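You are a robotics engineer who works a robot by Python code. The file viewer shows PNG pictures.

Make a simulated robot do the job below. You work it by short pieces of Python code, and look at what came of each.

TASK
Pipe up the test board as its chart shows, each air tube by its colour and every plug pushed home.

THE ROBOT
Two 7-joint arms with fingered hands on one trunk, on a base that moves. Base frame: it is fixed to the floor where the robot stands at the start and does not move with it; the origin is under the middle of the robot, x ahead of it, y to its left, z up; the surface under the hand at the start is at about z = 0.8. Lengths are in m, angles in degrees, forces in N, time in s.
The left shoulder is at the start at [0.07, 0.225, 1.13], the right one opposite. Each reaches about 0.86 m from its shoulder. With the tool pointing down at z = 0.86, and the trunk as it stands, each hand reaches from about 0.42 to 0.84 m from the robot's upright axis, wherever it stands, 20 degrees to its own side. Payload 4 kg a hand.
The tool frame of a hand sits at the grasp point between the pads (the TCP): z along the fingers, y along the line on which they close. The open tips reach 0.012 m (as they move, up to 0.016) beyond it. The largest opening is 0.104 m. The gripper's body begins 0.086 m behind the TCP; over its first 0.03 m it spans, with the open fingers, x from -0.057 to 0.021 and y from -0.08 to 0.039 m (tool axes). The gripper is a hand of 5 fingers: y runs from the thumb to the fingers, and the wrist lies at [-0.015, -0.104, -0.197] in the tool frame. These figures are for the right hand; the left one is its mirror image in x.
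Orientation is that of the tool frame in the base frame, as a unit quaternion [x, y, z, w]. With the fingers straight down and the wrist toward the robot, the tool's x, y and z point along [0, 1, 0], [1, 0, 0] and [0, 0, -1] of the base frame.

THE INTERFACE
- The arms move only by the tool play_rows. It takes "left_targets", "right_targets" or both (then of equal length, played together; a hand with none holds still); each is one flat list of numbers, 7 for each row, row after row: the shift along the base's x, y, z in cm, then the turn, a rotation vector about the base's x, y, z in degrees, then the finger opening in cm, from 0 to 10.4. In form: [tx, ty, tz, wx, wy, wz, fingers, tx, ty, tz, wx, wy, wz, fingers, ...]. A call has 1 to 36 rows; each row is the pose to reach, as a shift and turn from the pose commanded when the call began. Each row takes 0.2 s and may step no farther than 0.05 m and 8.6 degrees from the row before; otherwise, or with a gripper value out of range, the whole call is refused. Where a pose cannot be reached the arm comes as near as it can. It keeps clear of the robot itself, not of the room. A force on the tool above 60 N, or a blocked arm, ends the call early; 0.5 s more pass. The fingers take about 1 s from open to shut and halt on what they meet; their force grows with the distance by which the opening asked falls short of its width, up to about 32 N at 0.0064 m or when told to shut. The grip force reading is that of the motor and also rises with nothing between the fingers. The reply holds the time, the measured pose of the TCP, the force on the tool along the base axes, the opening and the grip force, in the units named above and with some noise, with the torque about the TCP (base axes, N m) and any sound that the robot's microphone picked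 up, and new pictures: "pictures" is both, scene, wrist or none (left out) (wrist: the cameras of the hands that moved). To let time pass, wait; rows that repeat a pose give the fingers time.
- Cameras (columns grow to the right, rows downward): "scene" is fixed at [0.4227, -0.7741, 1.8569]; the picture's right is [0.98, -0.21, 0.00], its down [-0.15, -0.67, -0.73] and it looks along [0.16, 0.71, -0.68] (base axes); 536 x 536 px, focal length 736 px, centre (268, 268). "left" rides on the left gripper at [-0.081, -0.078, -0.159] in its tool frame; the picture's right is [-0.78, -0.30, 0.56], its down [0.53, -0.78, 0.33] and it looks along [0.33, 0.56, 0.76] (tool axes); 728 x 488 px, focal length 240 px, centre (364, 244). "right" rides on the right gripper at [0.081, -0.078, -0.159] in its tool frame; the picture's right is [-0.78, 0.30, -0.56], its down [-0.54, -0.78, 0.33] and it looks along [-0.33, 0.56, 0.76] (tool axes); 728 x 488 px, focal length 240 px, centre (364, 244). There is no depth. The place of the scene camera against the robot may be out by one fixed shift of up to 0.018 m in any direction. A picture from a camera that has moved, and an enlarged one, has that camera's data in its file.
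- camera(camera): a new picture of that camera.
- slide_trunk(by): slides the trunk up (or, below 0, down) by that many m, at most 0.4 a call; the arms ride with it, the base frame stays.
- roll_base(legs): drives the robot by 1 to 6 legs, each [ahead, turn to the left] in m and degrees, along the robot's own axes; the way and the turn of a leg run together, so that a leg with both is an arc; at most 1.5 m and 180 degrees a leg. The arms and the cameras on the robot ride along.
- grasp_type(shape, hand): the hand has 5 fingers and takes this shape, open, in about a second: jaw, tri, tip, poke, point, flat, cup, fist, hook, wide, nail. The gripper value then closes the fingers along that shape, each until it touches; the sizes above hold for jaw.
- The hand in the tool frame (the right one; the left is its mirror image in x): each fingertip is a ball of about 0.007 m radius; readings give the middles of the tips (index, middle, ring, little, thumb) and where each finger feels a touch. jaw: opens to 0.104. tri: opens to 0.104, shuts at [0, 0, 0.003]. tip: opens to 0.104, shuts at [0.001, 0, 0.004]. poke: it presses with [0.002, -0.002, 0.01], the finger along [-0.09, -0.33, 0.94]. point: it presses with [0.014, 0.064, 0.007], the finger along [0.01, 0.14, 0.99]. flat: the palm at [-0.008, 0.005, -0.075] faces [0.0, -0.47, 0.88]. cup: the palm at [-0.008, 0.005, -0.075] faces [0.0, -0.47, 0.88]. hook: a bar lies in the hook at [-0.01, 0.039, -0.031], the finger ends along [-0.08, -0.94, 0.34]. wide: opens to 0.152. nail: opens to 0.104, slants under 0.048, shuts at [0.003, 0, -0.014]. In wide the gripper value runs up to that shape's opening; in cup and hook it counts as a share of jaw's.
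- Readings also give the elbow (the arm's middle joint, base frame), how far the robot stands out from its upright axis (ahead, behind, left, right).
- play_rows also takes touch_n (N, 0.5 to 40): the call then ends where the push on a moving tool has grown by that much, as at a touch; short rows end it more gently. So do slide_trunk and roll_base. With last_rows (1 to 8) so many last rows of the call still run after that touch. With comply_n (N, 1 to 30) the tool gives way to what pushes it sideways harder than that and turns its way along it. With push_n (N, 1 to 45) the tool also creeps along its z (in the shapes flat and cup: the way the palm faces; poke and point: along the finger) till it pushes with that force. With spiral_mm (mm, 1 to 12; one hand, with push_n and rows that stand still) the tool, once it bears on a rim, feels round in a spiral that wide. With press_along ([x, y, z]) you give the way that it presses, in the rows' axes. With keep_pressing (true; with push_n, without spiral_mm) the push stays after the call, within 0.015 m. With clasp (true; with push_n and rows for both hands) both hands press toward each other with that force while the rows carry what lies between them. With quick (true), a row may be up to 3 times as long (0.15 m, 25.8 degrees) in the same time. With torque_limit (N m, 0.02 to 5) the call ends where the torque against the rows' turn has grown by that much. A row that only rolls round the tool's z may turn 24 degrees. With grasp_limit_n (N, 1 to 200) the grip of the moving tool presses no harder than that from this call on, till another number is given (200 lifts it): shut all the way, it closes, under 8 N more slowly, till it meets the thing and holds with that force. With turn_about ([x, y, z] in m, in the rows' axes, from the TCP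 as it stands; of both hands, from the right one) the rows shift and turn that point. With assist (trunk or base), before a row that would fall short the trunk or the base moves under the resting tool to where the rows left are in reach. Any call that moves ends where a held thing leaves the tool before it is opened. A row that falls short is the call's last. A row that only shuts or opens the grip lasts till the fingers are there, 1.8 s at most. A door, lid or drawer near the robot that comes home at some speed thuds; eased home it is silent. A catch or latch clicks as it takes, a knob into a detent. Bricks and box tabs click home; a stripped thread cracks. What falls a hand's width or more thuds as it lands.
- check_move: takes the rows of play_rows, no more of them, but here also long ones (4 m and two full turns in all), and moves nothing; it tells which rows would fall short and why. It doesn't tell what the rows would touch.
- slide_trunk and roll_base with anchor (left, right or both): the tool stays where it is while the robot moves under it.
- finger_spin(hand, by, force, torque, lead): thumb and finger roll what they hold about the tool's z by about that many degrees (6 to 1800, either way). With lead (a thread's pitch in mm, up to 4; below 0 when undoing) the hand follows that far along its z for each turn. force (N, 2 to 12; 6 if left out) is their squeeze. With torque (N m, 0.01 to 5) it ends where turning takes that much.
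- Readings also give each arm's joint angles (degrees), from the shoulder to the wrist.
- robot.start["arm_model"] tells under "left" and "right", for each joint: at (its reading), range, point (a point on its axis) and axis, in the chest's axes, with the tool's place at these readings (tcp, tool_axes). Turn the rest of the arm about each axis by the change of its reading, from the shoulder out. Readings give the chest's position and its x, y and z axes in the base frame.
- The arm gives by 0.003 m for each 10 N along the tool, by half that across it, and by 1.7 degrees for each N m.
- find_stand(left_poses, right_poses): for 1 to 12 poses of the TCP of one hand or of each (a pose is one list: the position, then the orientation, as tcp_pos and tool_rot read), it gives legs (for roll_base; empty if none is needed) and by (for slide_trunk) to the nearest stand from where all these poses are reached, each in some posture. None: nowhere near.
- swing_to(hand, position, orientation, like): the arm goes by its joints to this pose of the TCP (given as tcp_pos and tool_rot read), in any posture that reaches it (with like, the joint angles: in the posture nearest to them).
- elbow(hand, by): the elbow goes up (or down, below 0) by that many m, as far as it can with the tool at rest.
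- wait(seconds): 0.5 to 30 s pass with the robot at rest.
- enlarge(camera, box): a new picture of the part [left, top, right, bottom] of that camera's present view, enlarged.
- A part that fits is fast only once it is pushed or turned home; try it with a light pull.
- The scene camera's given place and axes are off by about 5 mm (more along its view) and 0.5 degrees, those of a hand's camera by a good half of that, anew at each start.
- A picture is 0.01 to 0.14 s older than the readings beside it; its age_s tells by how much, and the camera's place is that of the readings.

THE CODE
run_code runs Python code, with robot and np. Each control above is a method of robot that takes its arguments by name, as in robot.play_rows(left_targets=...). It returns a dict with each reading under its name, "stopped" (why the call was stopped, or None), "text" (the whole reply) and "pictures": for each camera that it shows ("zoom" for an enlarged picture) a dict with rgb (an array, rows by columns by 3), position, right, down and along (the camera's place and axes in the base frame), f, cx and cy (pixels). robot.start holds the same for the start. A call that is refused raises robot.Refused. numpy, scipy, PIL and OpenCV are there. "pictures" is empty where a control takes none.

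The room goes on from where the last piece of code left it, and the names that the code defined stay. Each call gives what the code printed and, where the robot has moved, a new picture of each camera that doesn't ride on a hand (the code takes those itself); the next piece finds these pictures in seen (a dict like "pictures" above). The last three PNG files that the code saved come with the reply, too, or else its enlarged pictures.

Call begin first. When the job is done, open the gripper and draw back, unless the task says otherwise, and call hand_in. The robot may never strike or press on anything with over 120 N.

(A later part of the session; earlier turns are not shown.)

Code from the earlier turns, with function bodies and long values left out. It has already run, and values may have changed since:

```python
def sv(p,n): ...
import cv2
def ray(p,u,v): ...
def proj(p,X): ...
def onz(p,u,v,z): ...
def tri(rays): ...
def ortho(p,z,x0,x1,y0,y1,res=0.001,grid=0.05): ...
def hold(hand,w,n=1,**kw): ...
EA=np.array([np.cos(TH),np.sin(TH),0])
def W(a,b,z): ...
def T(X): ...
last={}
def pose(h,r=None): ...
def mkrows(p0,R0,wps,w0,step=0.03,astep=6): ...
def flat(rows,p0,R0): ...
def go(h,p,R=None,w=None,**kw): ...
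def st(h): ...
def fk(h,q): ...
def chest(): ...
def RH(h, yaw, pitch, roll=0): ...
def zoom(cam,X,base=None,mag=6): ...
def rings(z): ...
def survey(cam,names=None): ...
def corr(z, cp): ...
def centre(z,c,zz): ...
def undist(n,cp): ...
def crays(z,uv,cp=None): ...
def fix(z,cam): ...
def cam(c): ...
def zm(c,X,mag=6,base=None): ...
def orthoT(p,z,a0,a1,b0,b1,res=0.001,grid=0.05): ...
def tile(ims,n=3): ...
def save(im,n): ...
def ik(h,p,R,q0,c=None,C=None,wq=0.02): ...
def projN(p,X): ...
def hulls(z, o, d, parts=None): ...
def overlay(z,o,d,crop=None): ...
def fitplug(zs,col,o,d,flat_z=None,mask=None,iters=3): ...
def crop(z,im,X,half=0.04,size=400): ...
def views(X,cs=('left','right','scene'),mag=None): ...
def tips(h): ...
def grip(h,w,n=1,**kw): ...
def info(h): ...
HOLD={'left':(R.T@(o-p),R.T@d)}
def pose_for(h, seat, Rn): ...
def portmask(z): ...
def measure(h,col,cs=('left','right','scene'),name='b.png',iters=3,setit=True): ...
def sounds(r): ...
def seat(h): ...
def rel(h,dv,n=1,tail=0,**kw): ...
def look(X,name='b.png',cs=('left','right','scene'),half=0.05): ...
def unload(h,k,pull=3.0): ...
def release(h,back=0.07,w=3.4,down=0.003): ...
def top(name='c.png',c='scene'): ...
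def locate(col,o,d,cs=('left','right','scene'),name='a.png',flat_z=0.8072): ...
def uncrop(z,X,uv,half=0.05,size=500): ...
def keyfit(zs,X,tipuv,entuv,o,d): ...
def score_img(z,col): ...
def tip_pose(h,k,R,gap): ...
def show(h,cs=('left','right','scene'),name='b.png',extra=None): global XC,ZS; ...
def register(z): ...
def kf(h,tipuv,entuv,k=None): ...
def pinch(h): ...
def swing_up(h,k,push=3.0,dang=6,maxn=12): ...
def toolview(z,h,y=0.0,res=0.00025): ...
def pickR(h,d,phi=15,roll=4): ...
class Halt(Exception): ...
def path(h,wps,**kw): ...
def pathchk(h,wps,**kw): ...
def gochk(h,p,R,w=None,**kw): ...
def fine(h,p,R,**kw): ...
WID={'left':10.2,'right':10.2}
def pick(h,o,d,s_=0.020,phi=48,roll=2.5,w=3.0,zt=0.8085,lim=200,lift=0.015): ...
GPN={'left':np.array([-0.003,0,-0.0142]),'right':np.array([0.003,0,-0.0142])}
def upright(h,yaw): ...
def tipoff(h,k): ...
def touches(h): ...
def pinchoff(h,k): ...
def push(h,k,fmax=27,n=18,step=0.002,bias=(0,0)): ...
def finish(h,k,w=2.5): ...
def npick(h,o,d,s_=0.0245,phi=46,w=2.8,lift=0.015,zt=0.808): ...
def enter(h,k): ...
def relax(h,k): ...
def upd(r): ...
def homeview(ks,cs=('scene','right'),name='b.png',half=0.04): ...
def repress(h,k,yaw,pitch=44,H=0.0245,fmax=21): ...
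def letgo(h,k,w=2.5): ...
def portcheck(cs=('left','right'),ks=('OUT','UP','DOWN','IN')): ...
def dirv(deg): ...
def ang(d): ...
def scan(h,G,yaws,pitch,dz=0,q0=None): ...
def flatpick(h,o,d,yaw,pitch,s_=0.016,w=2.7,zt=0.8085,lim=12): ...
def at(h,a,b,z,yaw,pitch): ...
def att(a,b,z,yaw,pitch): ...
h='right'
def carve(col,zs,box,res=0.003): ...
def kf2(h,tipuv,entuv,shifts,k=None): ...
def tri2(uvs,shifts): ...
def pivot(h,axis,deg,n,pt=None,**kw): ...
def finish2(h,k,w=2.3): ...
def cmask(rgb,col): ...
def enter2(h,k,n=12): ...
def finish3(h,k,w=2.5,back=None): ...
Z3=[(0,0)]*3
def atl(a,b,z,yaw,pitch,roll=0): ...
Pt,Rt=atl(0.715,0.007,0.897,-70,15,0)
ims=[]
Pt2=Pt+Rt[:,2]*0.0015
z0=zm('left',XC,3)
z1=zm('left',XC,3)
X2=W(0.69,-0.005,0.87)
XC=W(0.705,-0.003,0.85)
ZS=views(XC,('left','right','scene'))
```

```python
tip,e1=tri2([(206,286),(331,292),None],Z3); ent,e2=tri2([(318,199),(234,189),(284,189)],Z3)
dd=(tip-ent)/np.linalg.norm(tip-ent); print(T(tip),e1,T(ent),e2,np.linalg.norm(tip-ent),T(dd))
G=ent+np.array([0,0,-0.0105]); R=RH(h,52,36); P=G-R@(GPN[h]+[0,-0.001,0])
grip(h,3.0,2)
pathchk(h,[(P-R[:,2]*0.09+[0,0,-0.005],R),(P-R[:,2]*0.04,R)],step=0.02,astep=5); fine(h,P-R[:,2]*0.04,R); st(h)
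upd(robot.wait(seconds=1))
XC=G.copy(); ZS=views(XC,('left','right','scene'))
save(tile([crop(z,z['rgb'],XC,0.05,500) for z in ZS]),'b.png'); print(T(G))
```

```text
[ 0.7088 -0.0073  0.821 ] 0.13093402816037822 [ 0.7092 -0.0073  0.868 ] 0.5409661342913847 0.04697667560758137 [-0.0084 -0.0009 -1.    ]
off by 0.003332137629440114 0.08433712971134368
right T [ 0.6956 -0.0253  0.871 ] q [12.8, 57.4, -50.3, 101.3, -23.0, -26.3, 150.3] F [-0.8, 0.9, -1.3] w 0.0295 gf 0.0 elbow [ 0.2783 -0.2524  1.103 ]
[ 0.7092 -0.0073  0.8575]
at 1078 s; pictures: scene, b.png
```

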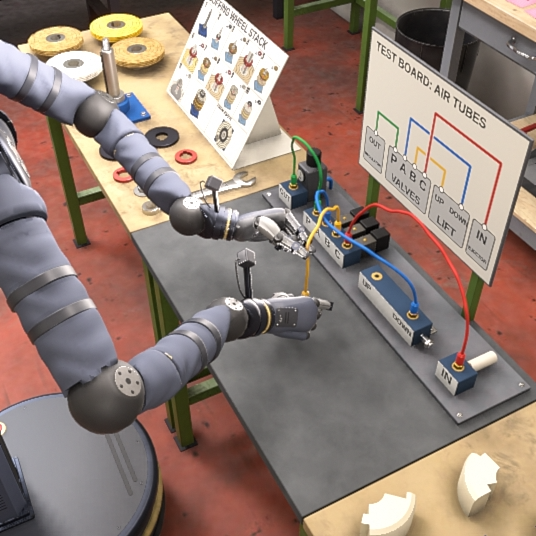

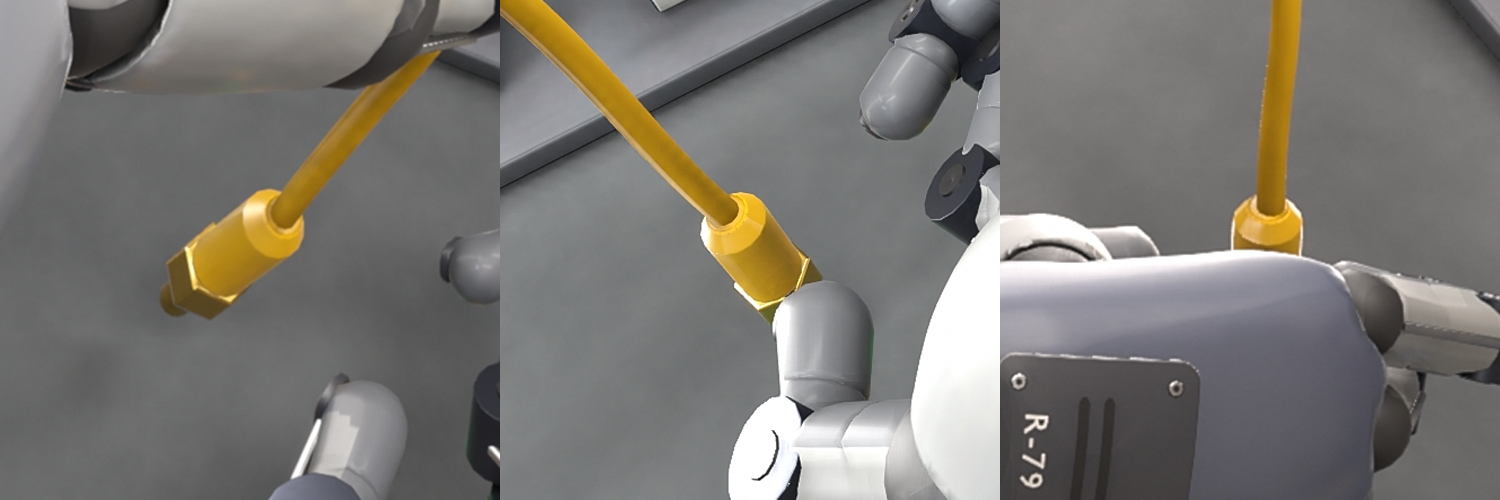

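```python
ent,e2=tri2([(284,215),(225,213),(272,207)],Z3); print(T(ent),e2)
ent2,e2=tri2([(284,215),(225,213),None],Z3); print(T(ent2),e2)
G=(ent+ent2)/2+np.array([0,0,-0.0115]); P=G-R@(GPN[h]+[0,-0.001,0.001])
path(h,[(P,R)],step=0.008); fine(h,P,R,n=3,tol=0.0007); st(h)
upd(robot.wait(seconds=1))
XC=G.copy(); ZS=views(XC,('left','right','scene')); ims=[]
p,R_=pose(h); tp=[p+R_@np.array(t) for t in np.array(last['right_fingertips'])[[0,4]]]
for z in ZS:
    im=z['rgb'].copy()
    for X in tp+[(tp[0]+tp[1])/2]:
        u=proj(z,X); cv2.circle(im,(int(u[0]),int(u[1])),3,(255,0,255),-1)
    ims.append(crop(z,im,XC,0.05,500))
save(tile(ims),'b.png'); print(T(G),T((tp[0]+tp[1])/2))
```

```text
[ 0.7126 -0.0078  0.8682] 0.4771288026453132
[ 0.7112 -0.0074  0.8696] 0.2068601866825756
off by 0.0030437498424296947 0.19780259653582
right T [ 0.7177 -0.001   0.8468] q [15.9, 50.2, -51.7, 94.7, -22.9, -25.8, 147.0] F [-0.3, -0.6, 0.5] w 0.0295 gf 0.1 elbow [ 0.2953 -0.2266  1.0766]
[ 0.7119 -0.0076  0.8574] [ 0.711  -0.0089  0.8575]
at 1082 s; pictures: scene, b.png
```

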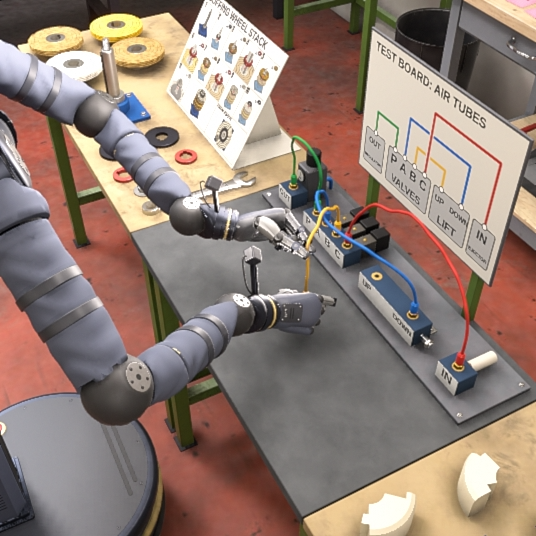

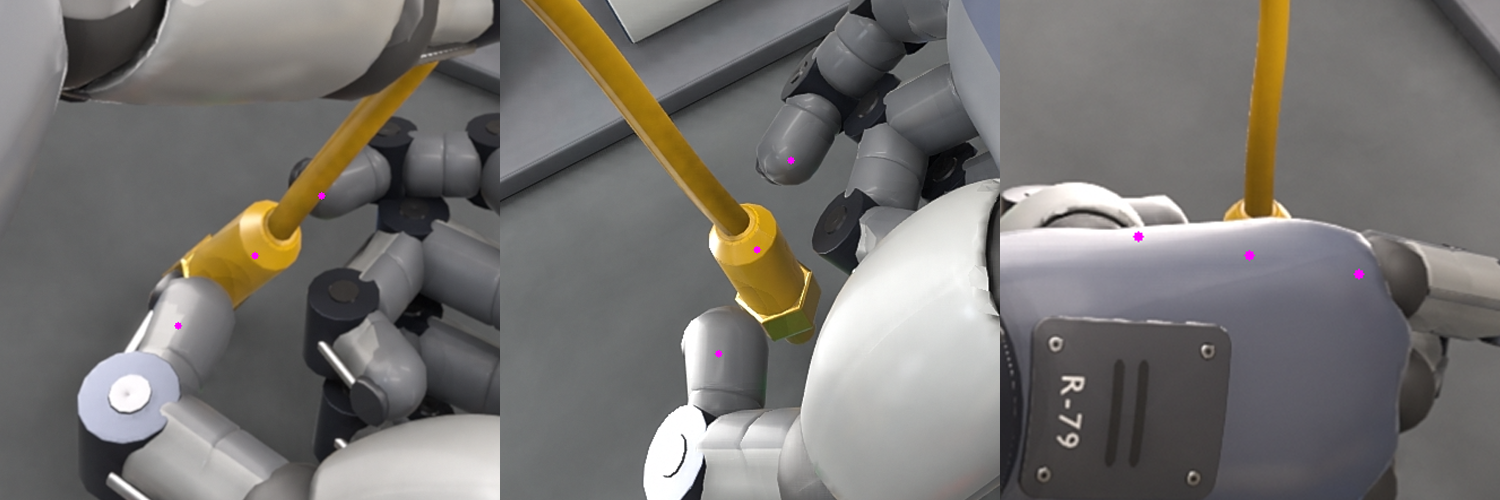

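```python
fw=R[:,2].copy(); fw[2]=0; fw/=np.linalg.norm(fw)
P2=pose(h)[0]+fw*0.0028+[0,0,-0.0015]; fine(h,P2,R,n=3,tol=0.0006); print(T(pose(h)[0]-P2))
grip(h,0,6,grasp_limit_n=5); info(h)
look(G,name='a.png',cs=('left','right'))
```

```text
[ 0.0012 -0.0009 -0.0005]
right w 0.0092 gf 5.1 F [0.0, -0.4, 0.1] mean [-0.04, 0.02, 0.1] tips [[0.0035, 0.011, -0.0133], [0.0035, -0.015, -0.0149]] touch ['right_touch: [[0.0034, 0.0059, -0.014], -, -, -, [0.003, -0.0094, -0.0155]]']
at 1086 s; pictures: scene, a.png
```

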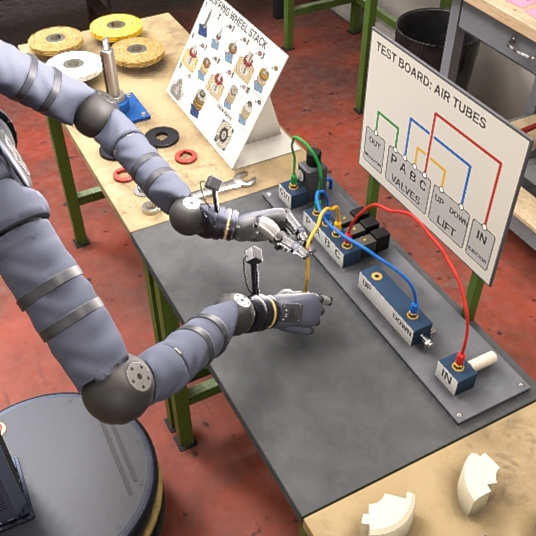

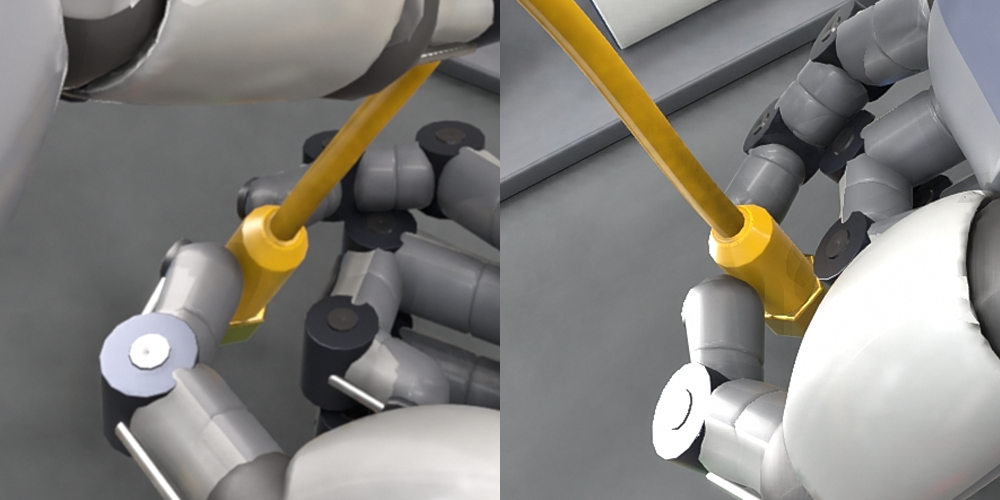

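```python
grip(h,2.4,4); upd(robot.wait(seconds=3))
P3=P2-fw*0.002; fine(h,P3,R,n=4,tol=0.0005); print(T(pose(h)[0]-P3), (pose(h)[0]-P2)@fw)
upd(robot.wait(seconds=2))
zs0=views(G,('left','right'))
grip(h,0,6,grasp_limit_n=5); info(h)
zs1=views(G,('left','right'))
save(tile([crop(z,z['rgb'],G,0.05,500) for z in zs0+zs1],2),'a.png')
```

```text
[ 0.0006 -0.0006  0.0021] -0.0021331174154750284
right w 0.0109 gf 5.3 F [-0.7, 0.1, -0.1] mean [-0.05, -0.17, 0.22] tips [[0.0046, 0.0121, -0.0137], [0.0034, -0.0143, -0.0156]] touch ['right_touch: [[0.0024, 0.0066, -0.0115], -, -, -, [0.0026, -0.0076, -0.014]]']
at 1097 s; pictures: scene, a.png
```

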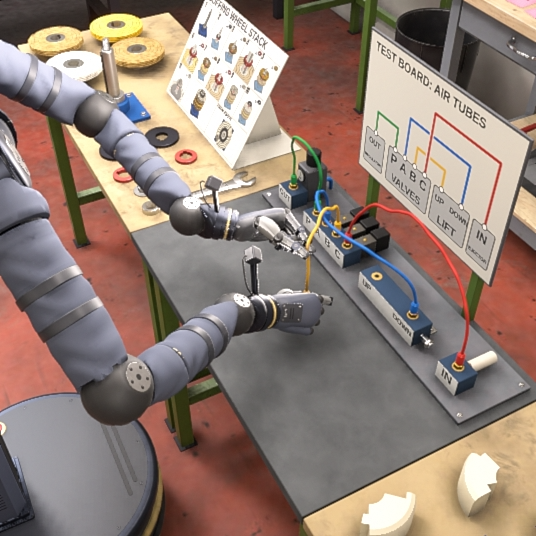

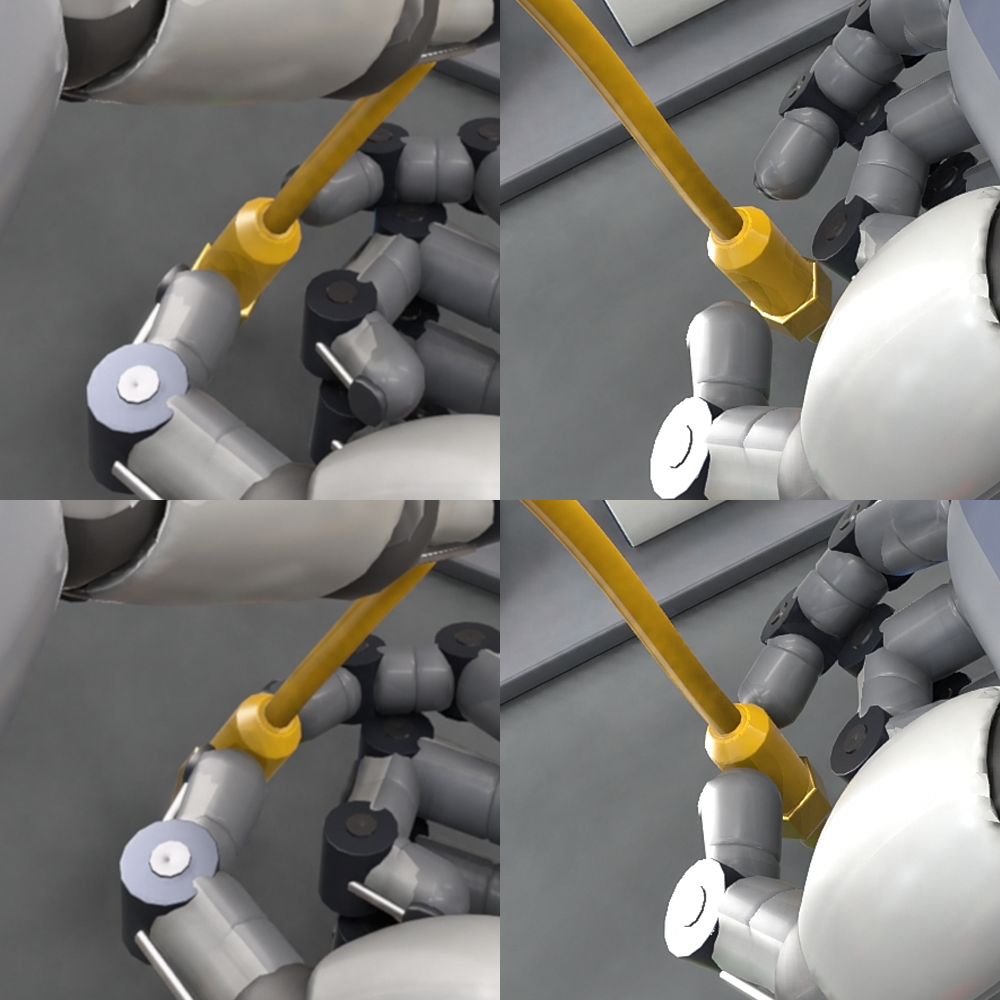

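```python
grip(h,0,4,grasp_limit_n=200); info(h); upd(robot.wait(seconds=1)); info(h)
HOLD[h]=(np.array([-0.018,-0.002,-0.0005]),np.array([-0.82,-0.03,0.57])/np.linalg.norm([-0.82,-0.03,0.57]))
show(h,('left','right'))
```

```text
right w 0.0086 gf 32.2 F [0.0, 0.3, 0.2] mean [0.19, -0.09, 0.08] tips [[0.0044, 0.0122, -0.0131], [0.0017, -0.0135, -0.0149]] touch ['right_touch: [[0.0001, 0.0071, -0.0081], -, -, -, [0.0002, -0.008, -0.0104]]']
right w 0.0085 gf 32.1 F [0.1, 0.7, 0.5] mean [0.14, 0.16, 0.55] tips [[0.0044, 0.0122, -0.0131], [0.0017, -0.0135, -0.0149]] touch ['right_touch: [[0.0001, 0.0072, -0.0085], -, -, -, [-0.0001, -0.0074, -0.0098]]']
model seat [ 0.7105 -0.0082  0.8334] dir [-0.0408  0.003  -0.9992]
at 1099 s; pictures: scene, b.png
```

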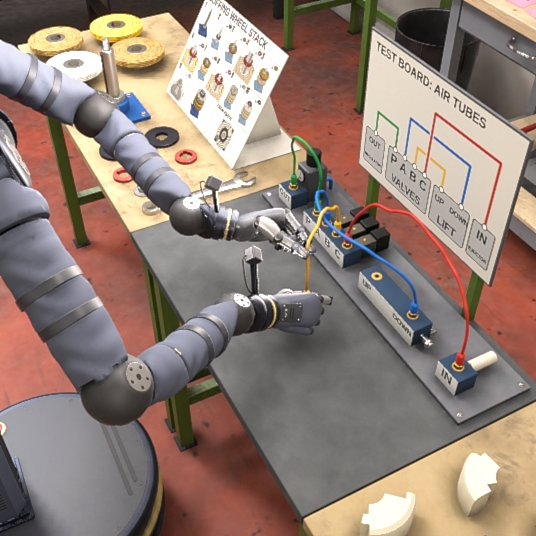

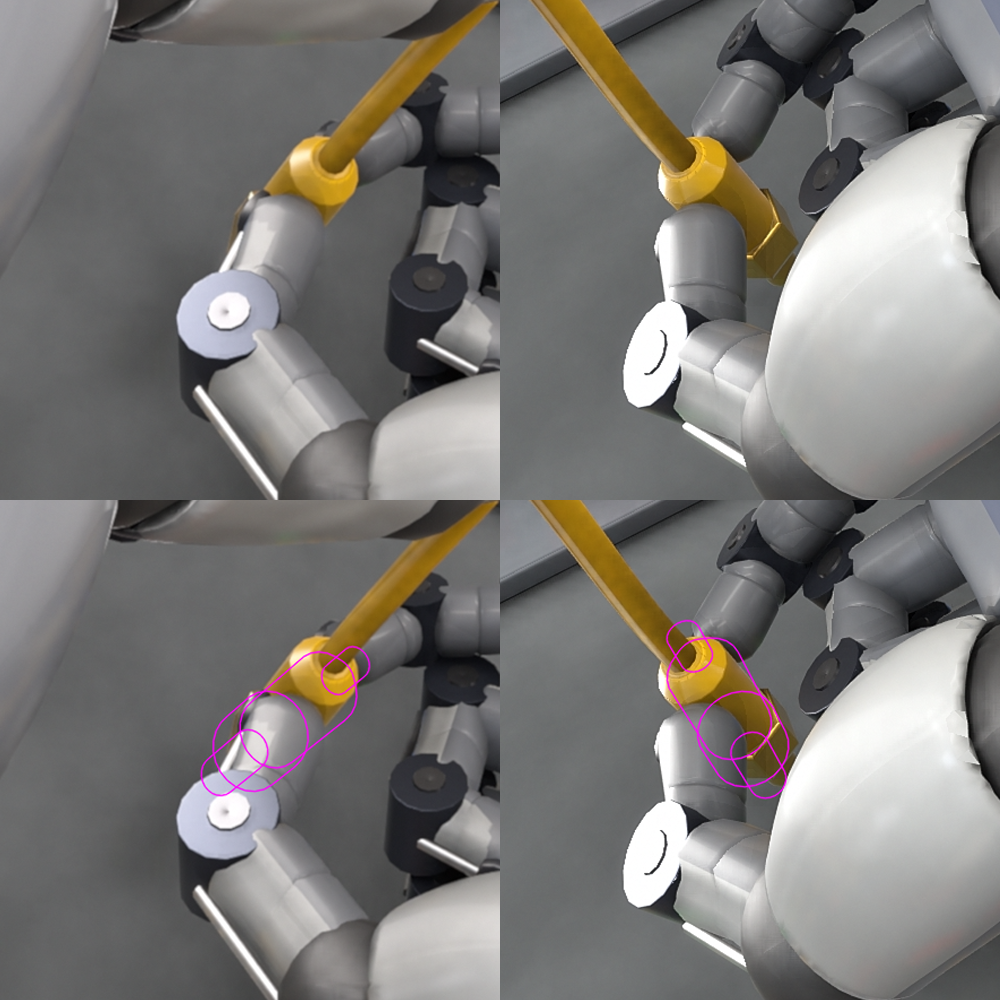

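```python
rel(h,[0,0,0.008],3,2); upd(robot.wait(seconds=3)); info(h)
z0=zm(h,pose(h)[0]+pose(h)[1]@HOLD[h][0],4)
if last['right_width']<0.005: raise Halt('slipped')
grip('left',4.0,5); 
rel('left',-pose('left')[1][:,2]*0.06,6,1)
pathchk('left',[(W(0.675,0.16,0.95),RH('left',-65,20,15)),(W(0.66,0.26,0.92),RH('left',-60,24,27))],step=0.025,astep=5); st('left')
rel(h,[0,0,0.04],6,2); info(h)
show(h); save(z0,'a.png')
```

```text
right w 0.0081 gf 32.2 F [-0.7, -0.2, -3.3] mean [-0.32, -0.34, -3.69] tips [[0.0044, 0.0122, -0.0131], [0.0031, -0.0144, -0.0154]] touch ['right_touch: [[-0.0006, 0.0073, -0.0083], -, -, -, [0.0007, -0.0086, -0.0088]]']
left T [0.6611 0.2596 0.9203] q [44.7, 39.3, -100.4, 102.7, 118.3, 53.9, -6.3] F [-0.6, 0.0, 0.5] w 0.0411 gf 0.1 elbow [0.4206 0.6603 1.0944]
right w 0.0081 gf 32.3 F [-0.1, -0.7, -0.6] mean [0.28, 0.0, -0.06] tips [[0.0033, 0.0115, -0.0136], [0.0033, -0.0137, -0.0138]] touch ['right_touch: [[-0.0009, 0.0059, -0.0085], -, -, -, [0.0005, -0.0085, -0.0104]]']
model seat [ 0.7121 -0.0099  0.8806] dir [-0.0433  0.005  -0.999 ]
at 1112 s; pictures: scene, b.png, a.png
```

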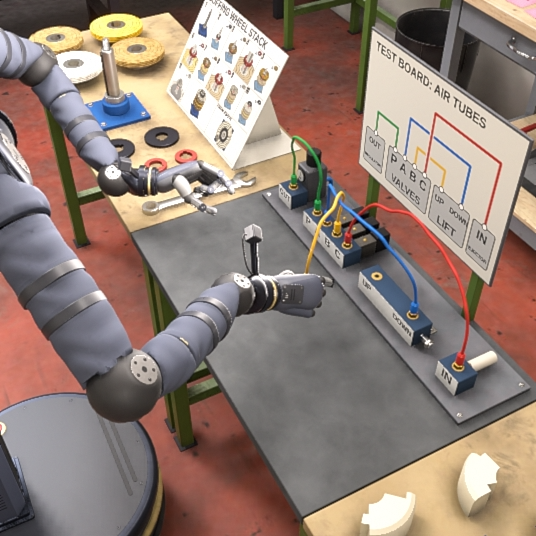

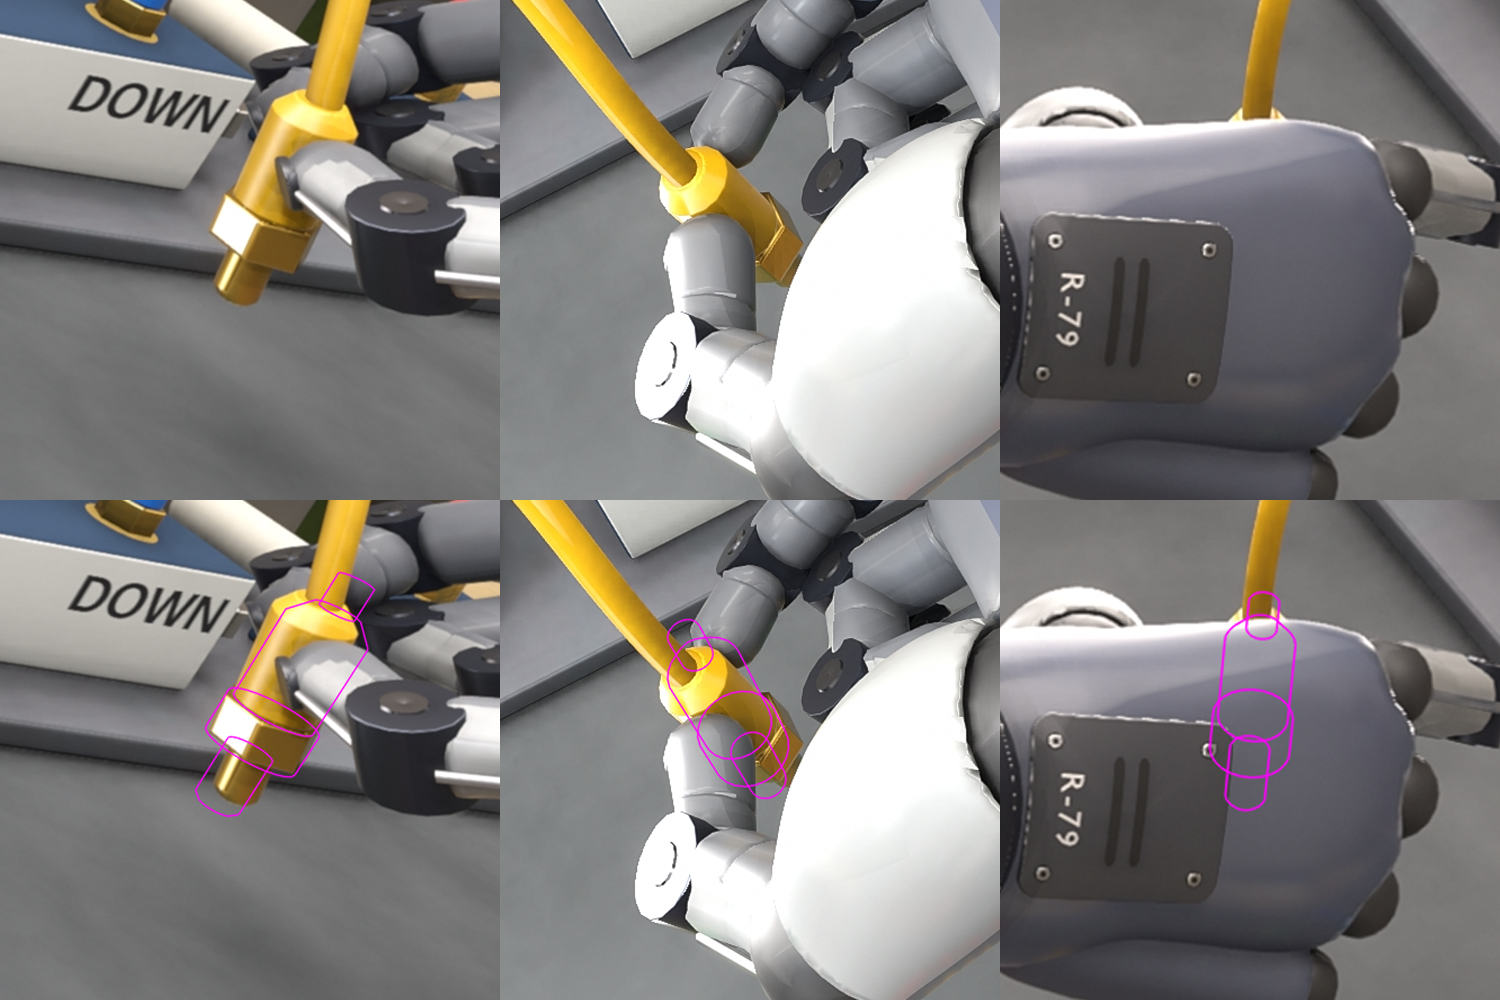

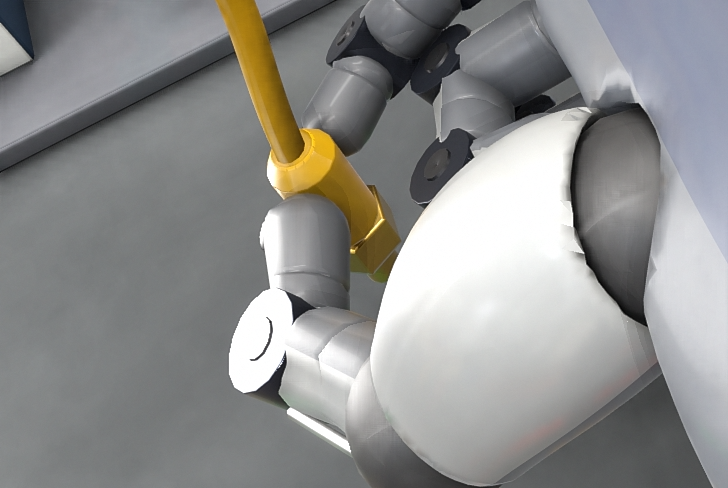

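```python
kf2(h,[(234,295),(296,282),None],[(324,103),(183,173),(258,117)],Z3)
dl=HOLD[h][1]; print('in-hand angle',np.degrees(np.arctan2(dl[2],-dl[0])), 's',(HOLD[h][0]-GPN[h])@dl)
zs=[fix(robot.enlarge(camera='scene',box=[250,140,460,350])['pictures']['zoom'],'scene'),zm('left',W(0.80,0.02,0.96),1.5),cam('right')]
for col in ('yellow','blue'):
    X=carve(col,zs[:2],(0.66,0.95,-0.2,0.2,0.86,1.12),0.003); print(col,len(X))
    out=[]
    if col=='blue':
        for b in np.arange(0.175,-0.16,-0.025):
            k=abs(X[:,1]-b)<0.003
            if k.any(): out.append(np.median(X[k],0).round(3).tolist())
    else:
        for a in np.arange(0.85,0.64,-0.02):
            k=abs(X[:,0]-a)<0.003
            if k.any(): out.append(np.median(X[k],0).round(3).tolist())
    print(out)
save(tile([z['rgb'] for z in zs],2),'a.png')
```

```text
rms 0.97 dir [-0.0556 -0.1688 -0.9841] hold (array([-0.0193, -0.0008, -0.0025]), array([-0.8933,  0.067 ,  0.4444]))
in-hand angle 26.44888109254677 s 0.025020971047636637
yellow 822
[[0.852, 0.121, 0.931], [0.831, 0.136, 0.881], [0.807, 0.052, 0.947], [0.791, 0.034, 1.007], [0.771, -0.008, 0.998], [0.747, 0.013, 0.995], [0.729, 0.001, 0.965]]
blue 583
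[[0.861, 0.172, 0.878], [0.891, 0.148, 0.896], [0.84, 0.127, 0.983], [0.822, 0.1, 1.004], [0.816, 0.075, 1.007], [0.804, 0.022, 1.019], [0.809, -0.0, 1.019], [0.81, -0.024, 1.019], [0.816, -0.053, 1.016], [0.864, -0.149, 0.878]]
at 1112 s; pictures: a.png
```

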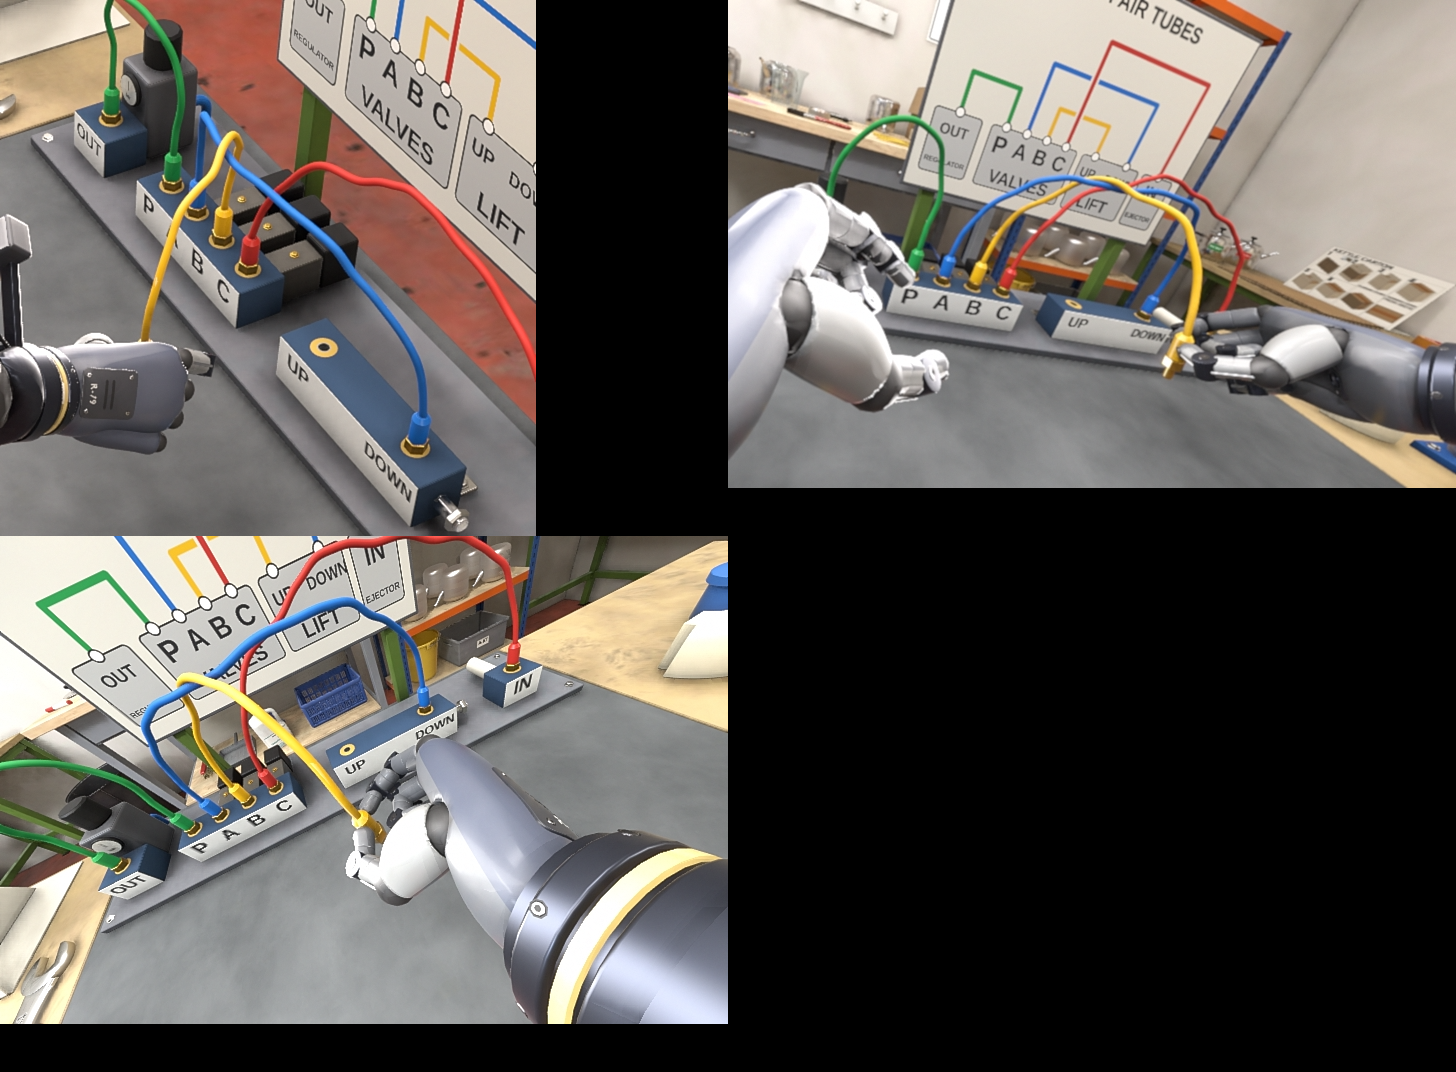

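```python
R=upright(h,12); pp=tip_pose(h,'UP',R,0.012)
print(ik(h,pp,R,np.array(last['right_joint angles'])))
wps=[at(h,0.76,-0.02,0.91,30,32),(pp+[0,0,0.008]-EA*0.03,R),(pp,R)]
print(path(h,wps,check=True)[:300])
pathchk(h,wps,step=0.012,astep=4); fine(h,pp,R)
st(h); print(touches(h)); show(h)
```

```text
(array([ 33.7288,  23.9487, -48.3888,  70.4587, -27.286 , -56.6188, 161.0804]), np.float64(0.01296309074700881), array([ 0.4052, -0.1052,  1.0379]))
every row is in reach
right fingertips at the last pose, as now bent (base frame): [[0.844, 0.191, 0.905], [0.797, 0.181, 0.915], [0.785, 0.178, 0.904], [0.775, 0.175, 0.895], [0.83, 0.211, 0.904]]
off by 0.0027249540902683582 0.450013179365179
right T [ 0.8734 -0.0199  0.8982] q [30.5, 21.0, -40.9, 70.9, -30.2, -54.6, 156.2] F [-0.8, -0.1, -0.1] w 0.0079 gf 32.1 elbow [ 0.3957 -0.0943  1.0214]
[1, 0, 0, 0, 1]
model seat [ 0.8624 -0.0206  0.8822] dir [-0.0041  0.0044 -1.    ]
at 1118 s; pictures: scene, b.png
```

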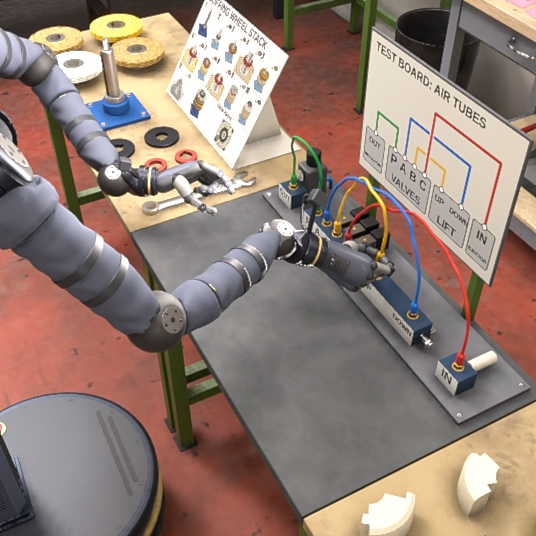

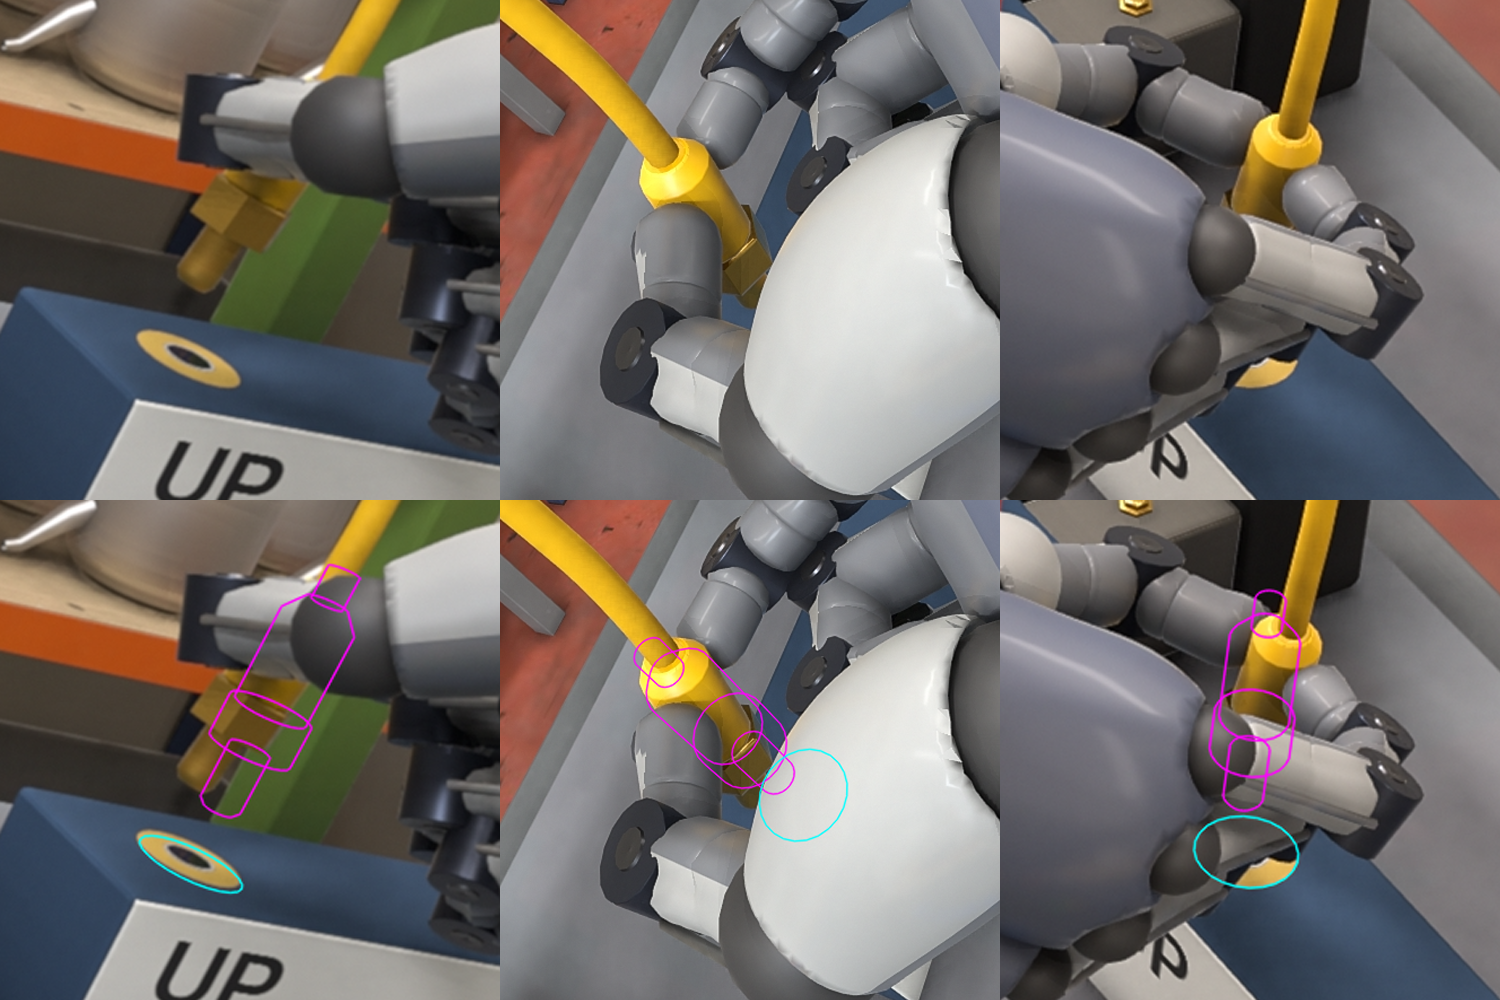

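```python
kf2(h,[(194,281),(252,298),None],[None,(167,157),(295,131)],[(-1,-5),(0,0),(0,0)],'UP')
dl=HOLD[h][1]; print('in-hand angle',np.degrees(np.arctan2(dl[2],-dl[0])), 's',(HOLD[h][0]-GPN[h])@dl); info(h)
R=pose_for(h,np.zeros(3),pose(h)[1])[1]; pp=tip_pose(h,'UP',R,0.008)
pathchk(h,[(pp,R)],step=0.005,astep=3); fine(h,pp,R,n=3,tol=0.0006); print(tipoff(h,'UP')); st(h); show(h)
```

```text
rms 0.67 dir [ 0.0016  0.2016 -0.9795] hold (array([-0.0171, -0.0033,  0.0003]), array([-0.8663, -0.1255,  0.4835]))
tip-port [0.0016 0.0075 0.0147]
in-hand angle 29.16374552935418 s 0.024833889441632954
right w 0.0079 gf 31.8 F [0.2, -0.5, -0.8] mean [-0.29, 0.19, -0.16] tips [[0.0043, 0.0106, -0.0132], [0.0039, -0.0144, -0.0136]] touch ['right_touch: [[0.0, 0.0044, -0.0088], -, -, -, [0.0029, -0.0094, -0.0124]]']
[-0.0009  0.0001  0.0065]
right T [ 0.8711 -0.0218  0.8904] q [31.4, 20.0, -45.1, 67.9, -38.1, -58.4, 154.9] F [0.0, 0.3, 0.0] w 0.0079 gf 32.4 elbow [ 0.3988 -0.0861  1.0247]
model seat [ 0.863  -0.0222  0.8751] dir [-0.0059  0.0036 -1.    ]
at 1122 s; pictures: scene, b.png
```

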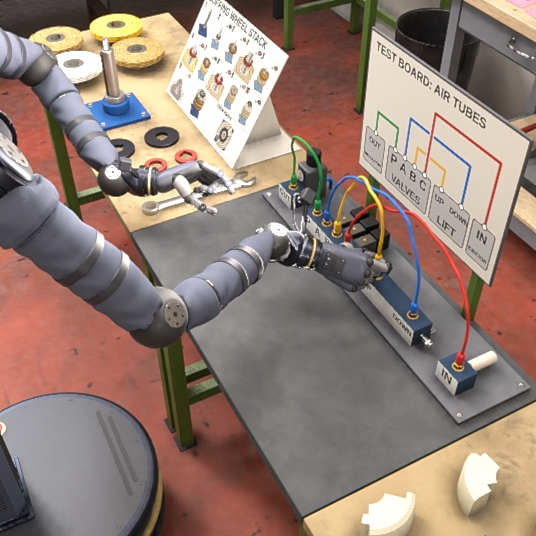

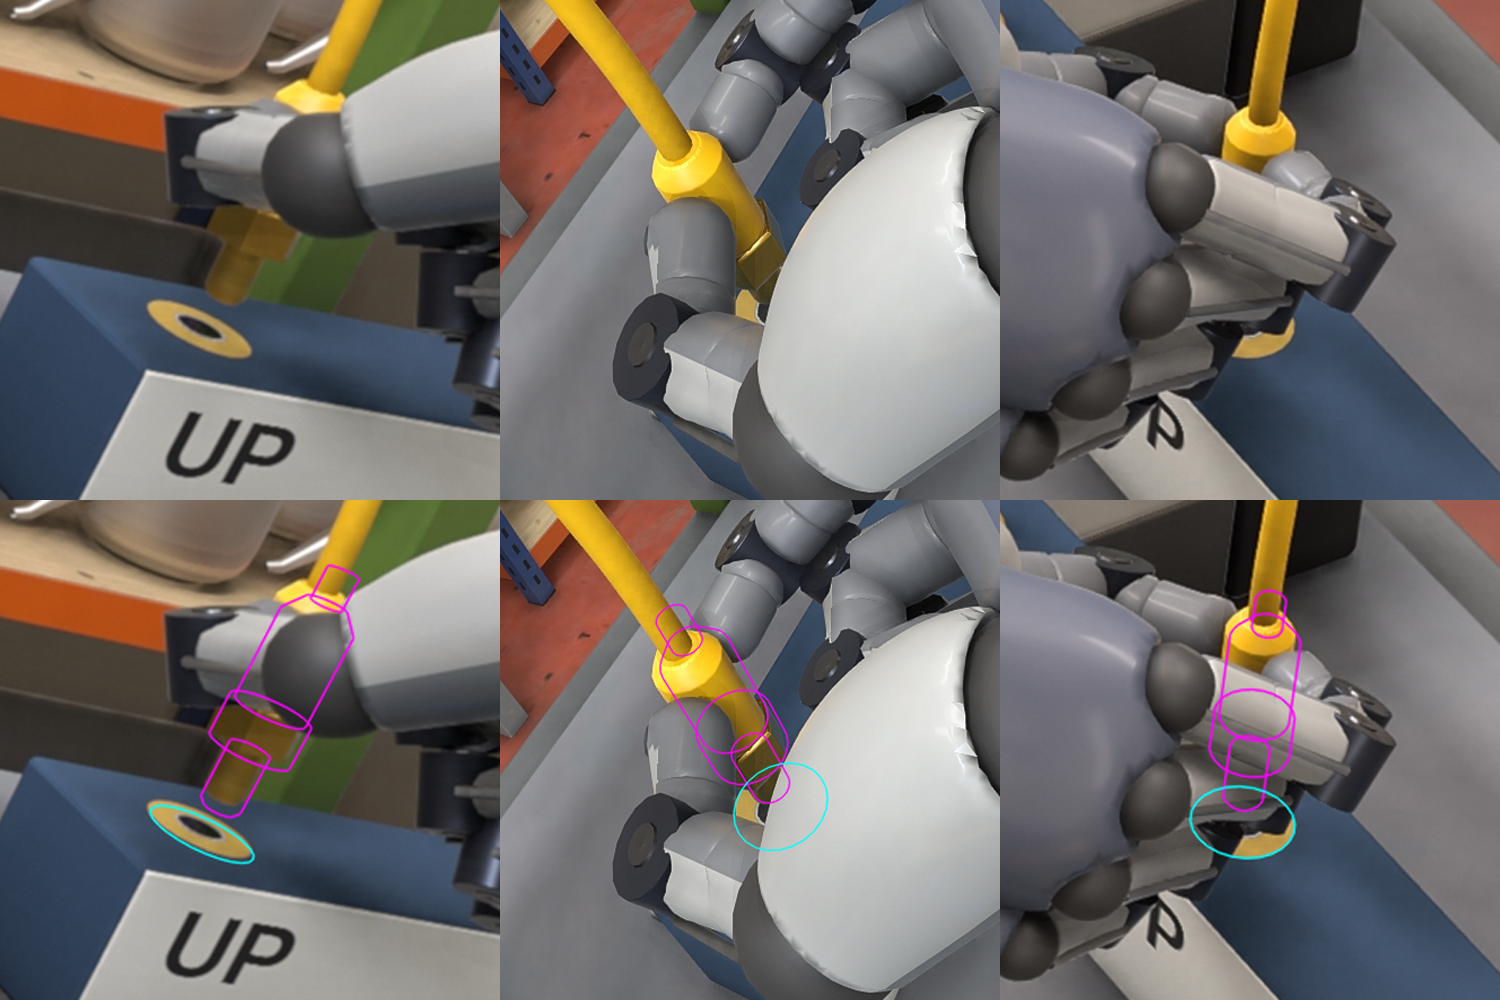

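```python
kf2(h,[(223,296),(268,293),None],[(320,90),(179,150),(264,121)],[(-2,-5),(-2,0),(0,0)],'UP')
R=pose_for(h,np.zeros(3),pose(h)[1])[1]; pp=tip_pose(h,'UP',R,0.005)
fine(h,pp,R,n=3,tol=0.0006); print(tipoff(h,'UP'))
enter2(h,'UP'); show(h)
```

```text
rms 0.52 dir [-0.0091 -0.021  -0.9997] hold (array([-0.0166, -0.0043, -0.0001]), array([-0.8727, -0.1022,  0.4775]))
tip-port [-0.0012  0.0006  0.007 ]
[-0.0001  0.0017  0.0051]
  tip [0.0005 0.0012 0.0051] [-0.1  0.   0.5] [1, 0, 0, 0, 1]
  tip [ 0.0007 -0.002   0.0023] [-0. -0. -0.] [1, 0, 0, 0, 1]
  tip [-0.0002  0.0002  0.0013] [-0.1 -0.3 -0.2] [1, 0, 0, 0, 1]
  tip [-0.0007  0.0009 -0.0003] [ 0.3 -0.3 -0.4] [1, 0, 0, 0, 1]
  tip [-0.0001  0.0004 -0.0003] [0.3 0.1 3.8] [1, 0, 0, 0, 1]
model seat [ 0.8638 -0.0218  0.8683] dir [-0.0051  0.0006 -1.    ]
at 1128 s; pictures: scene, b.png
```

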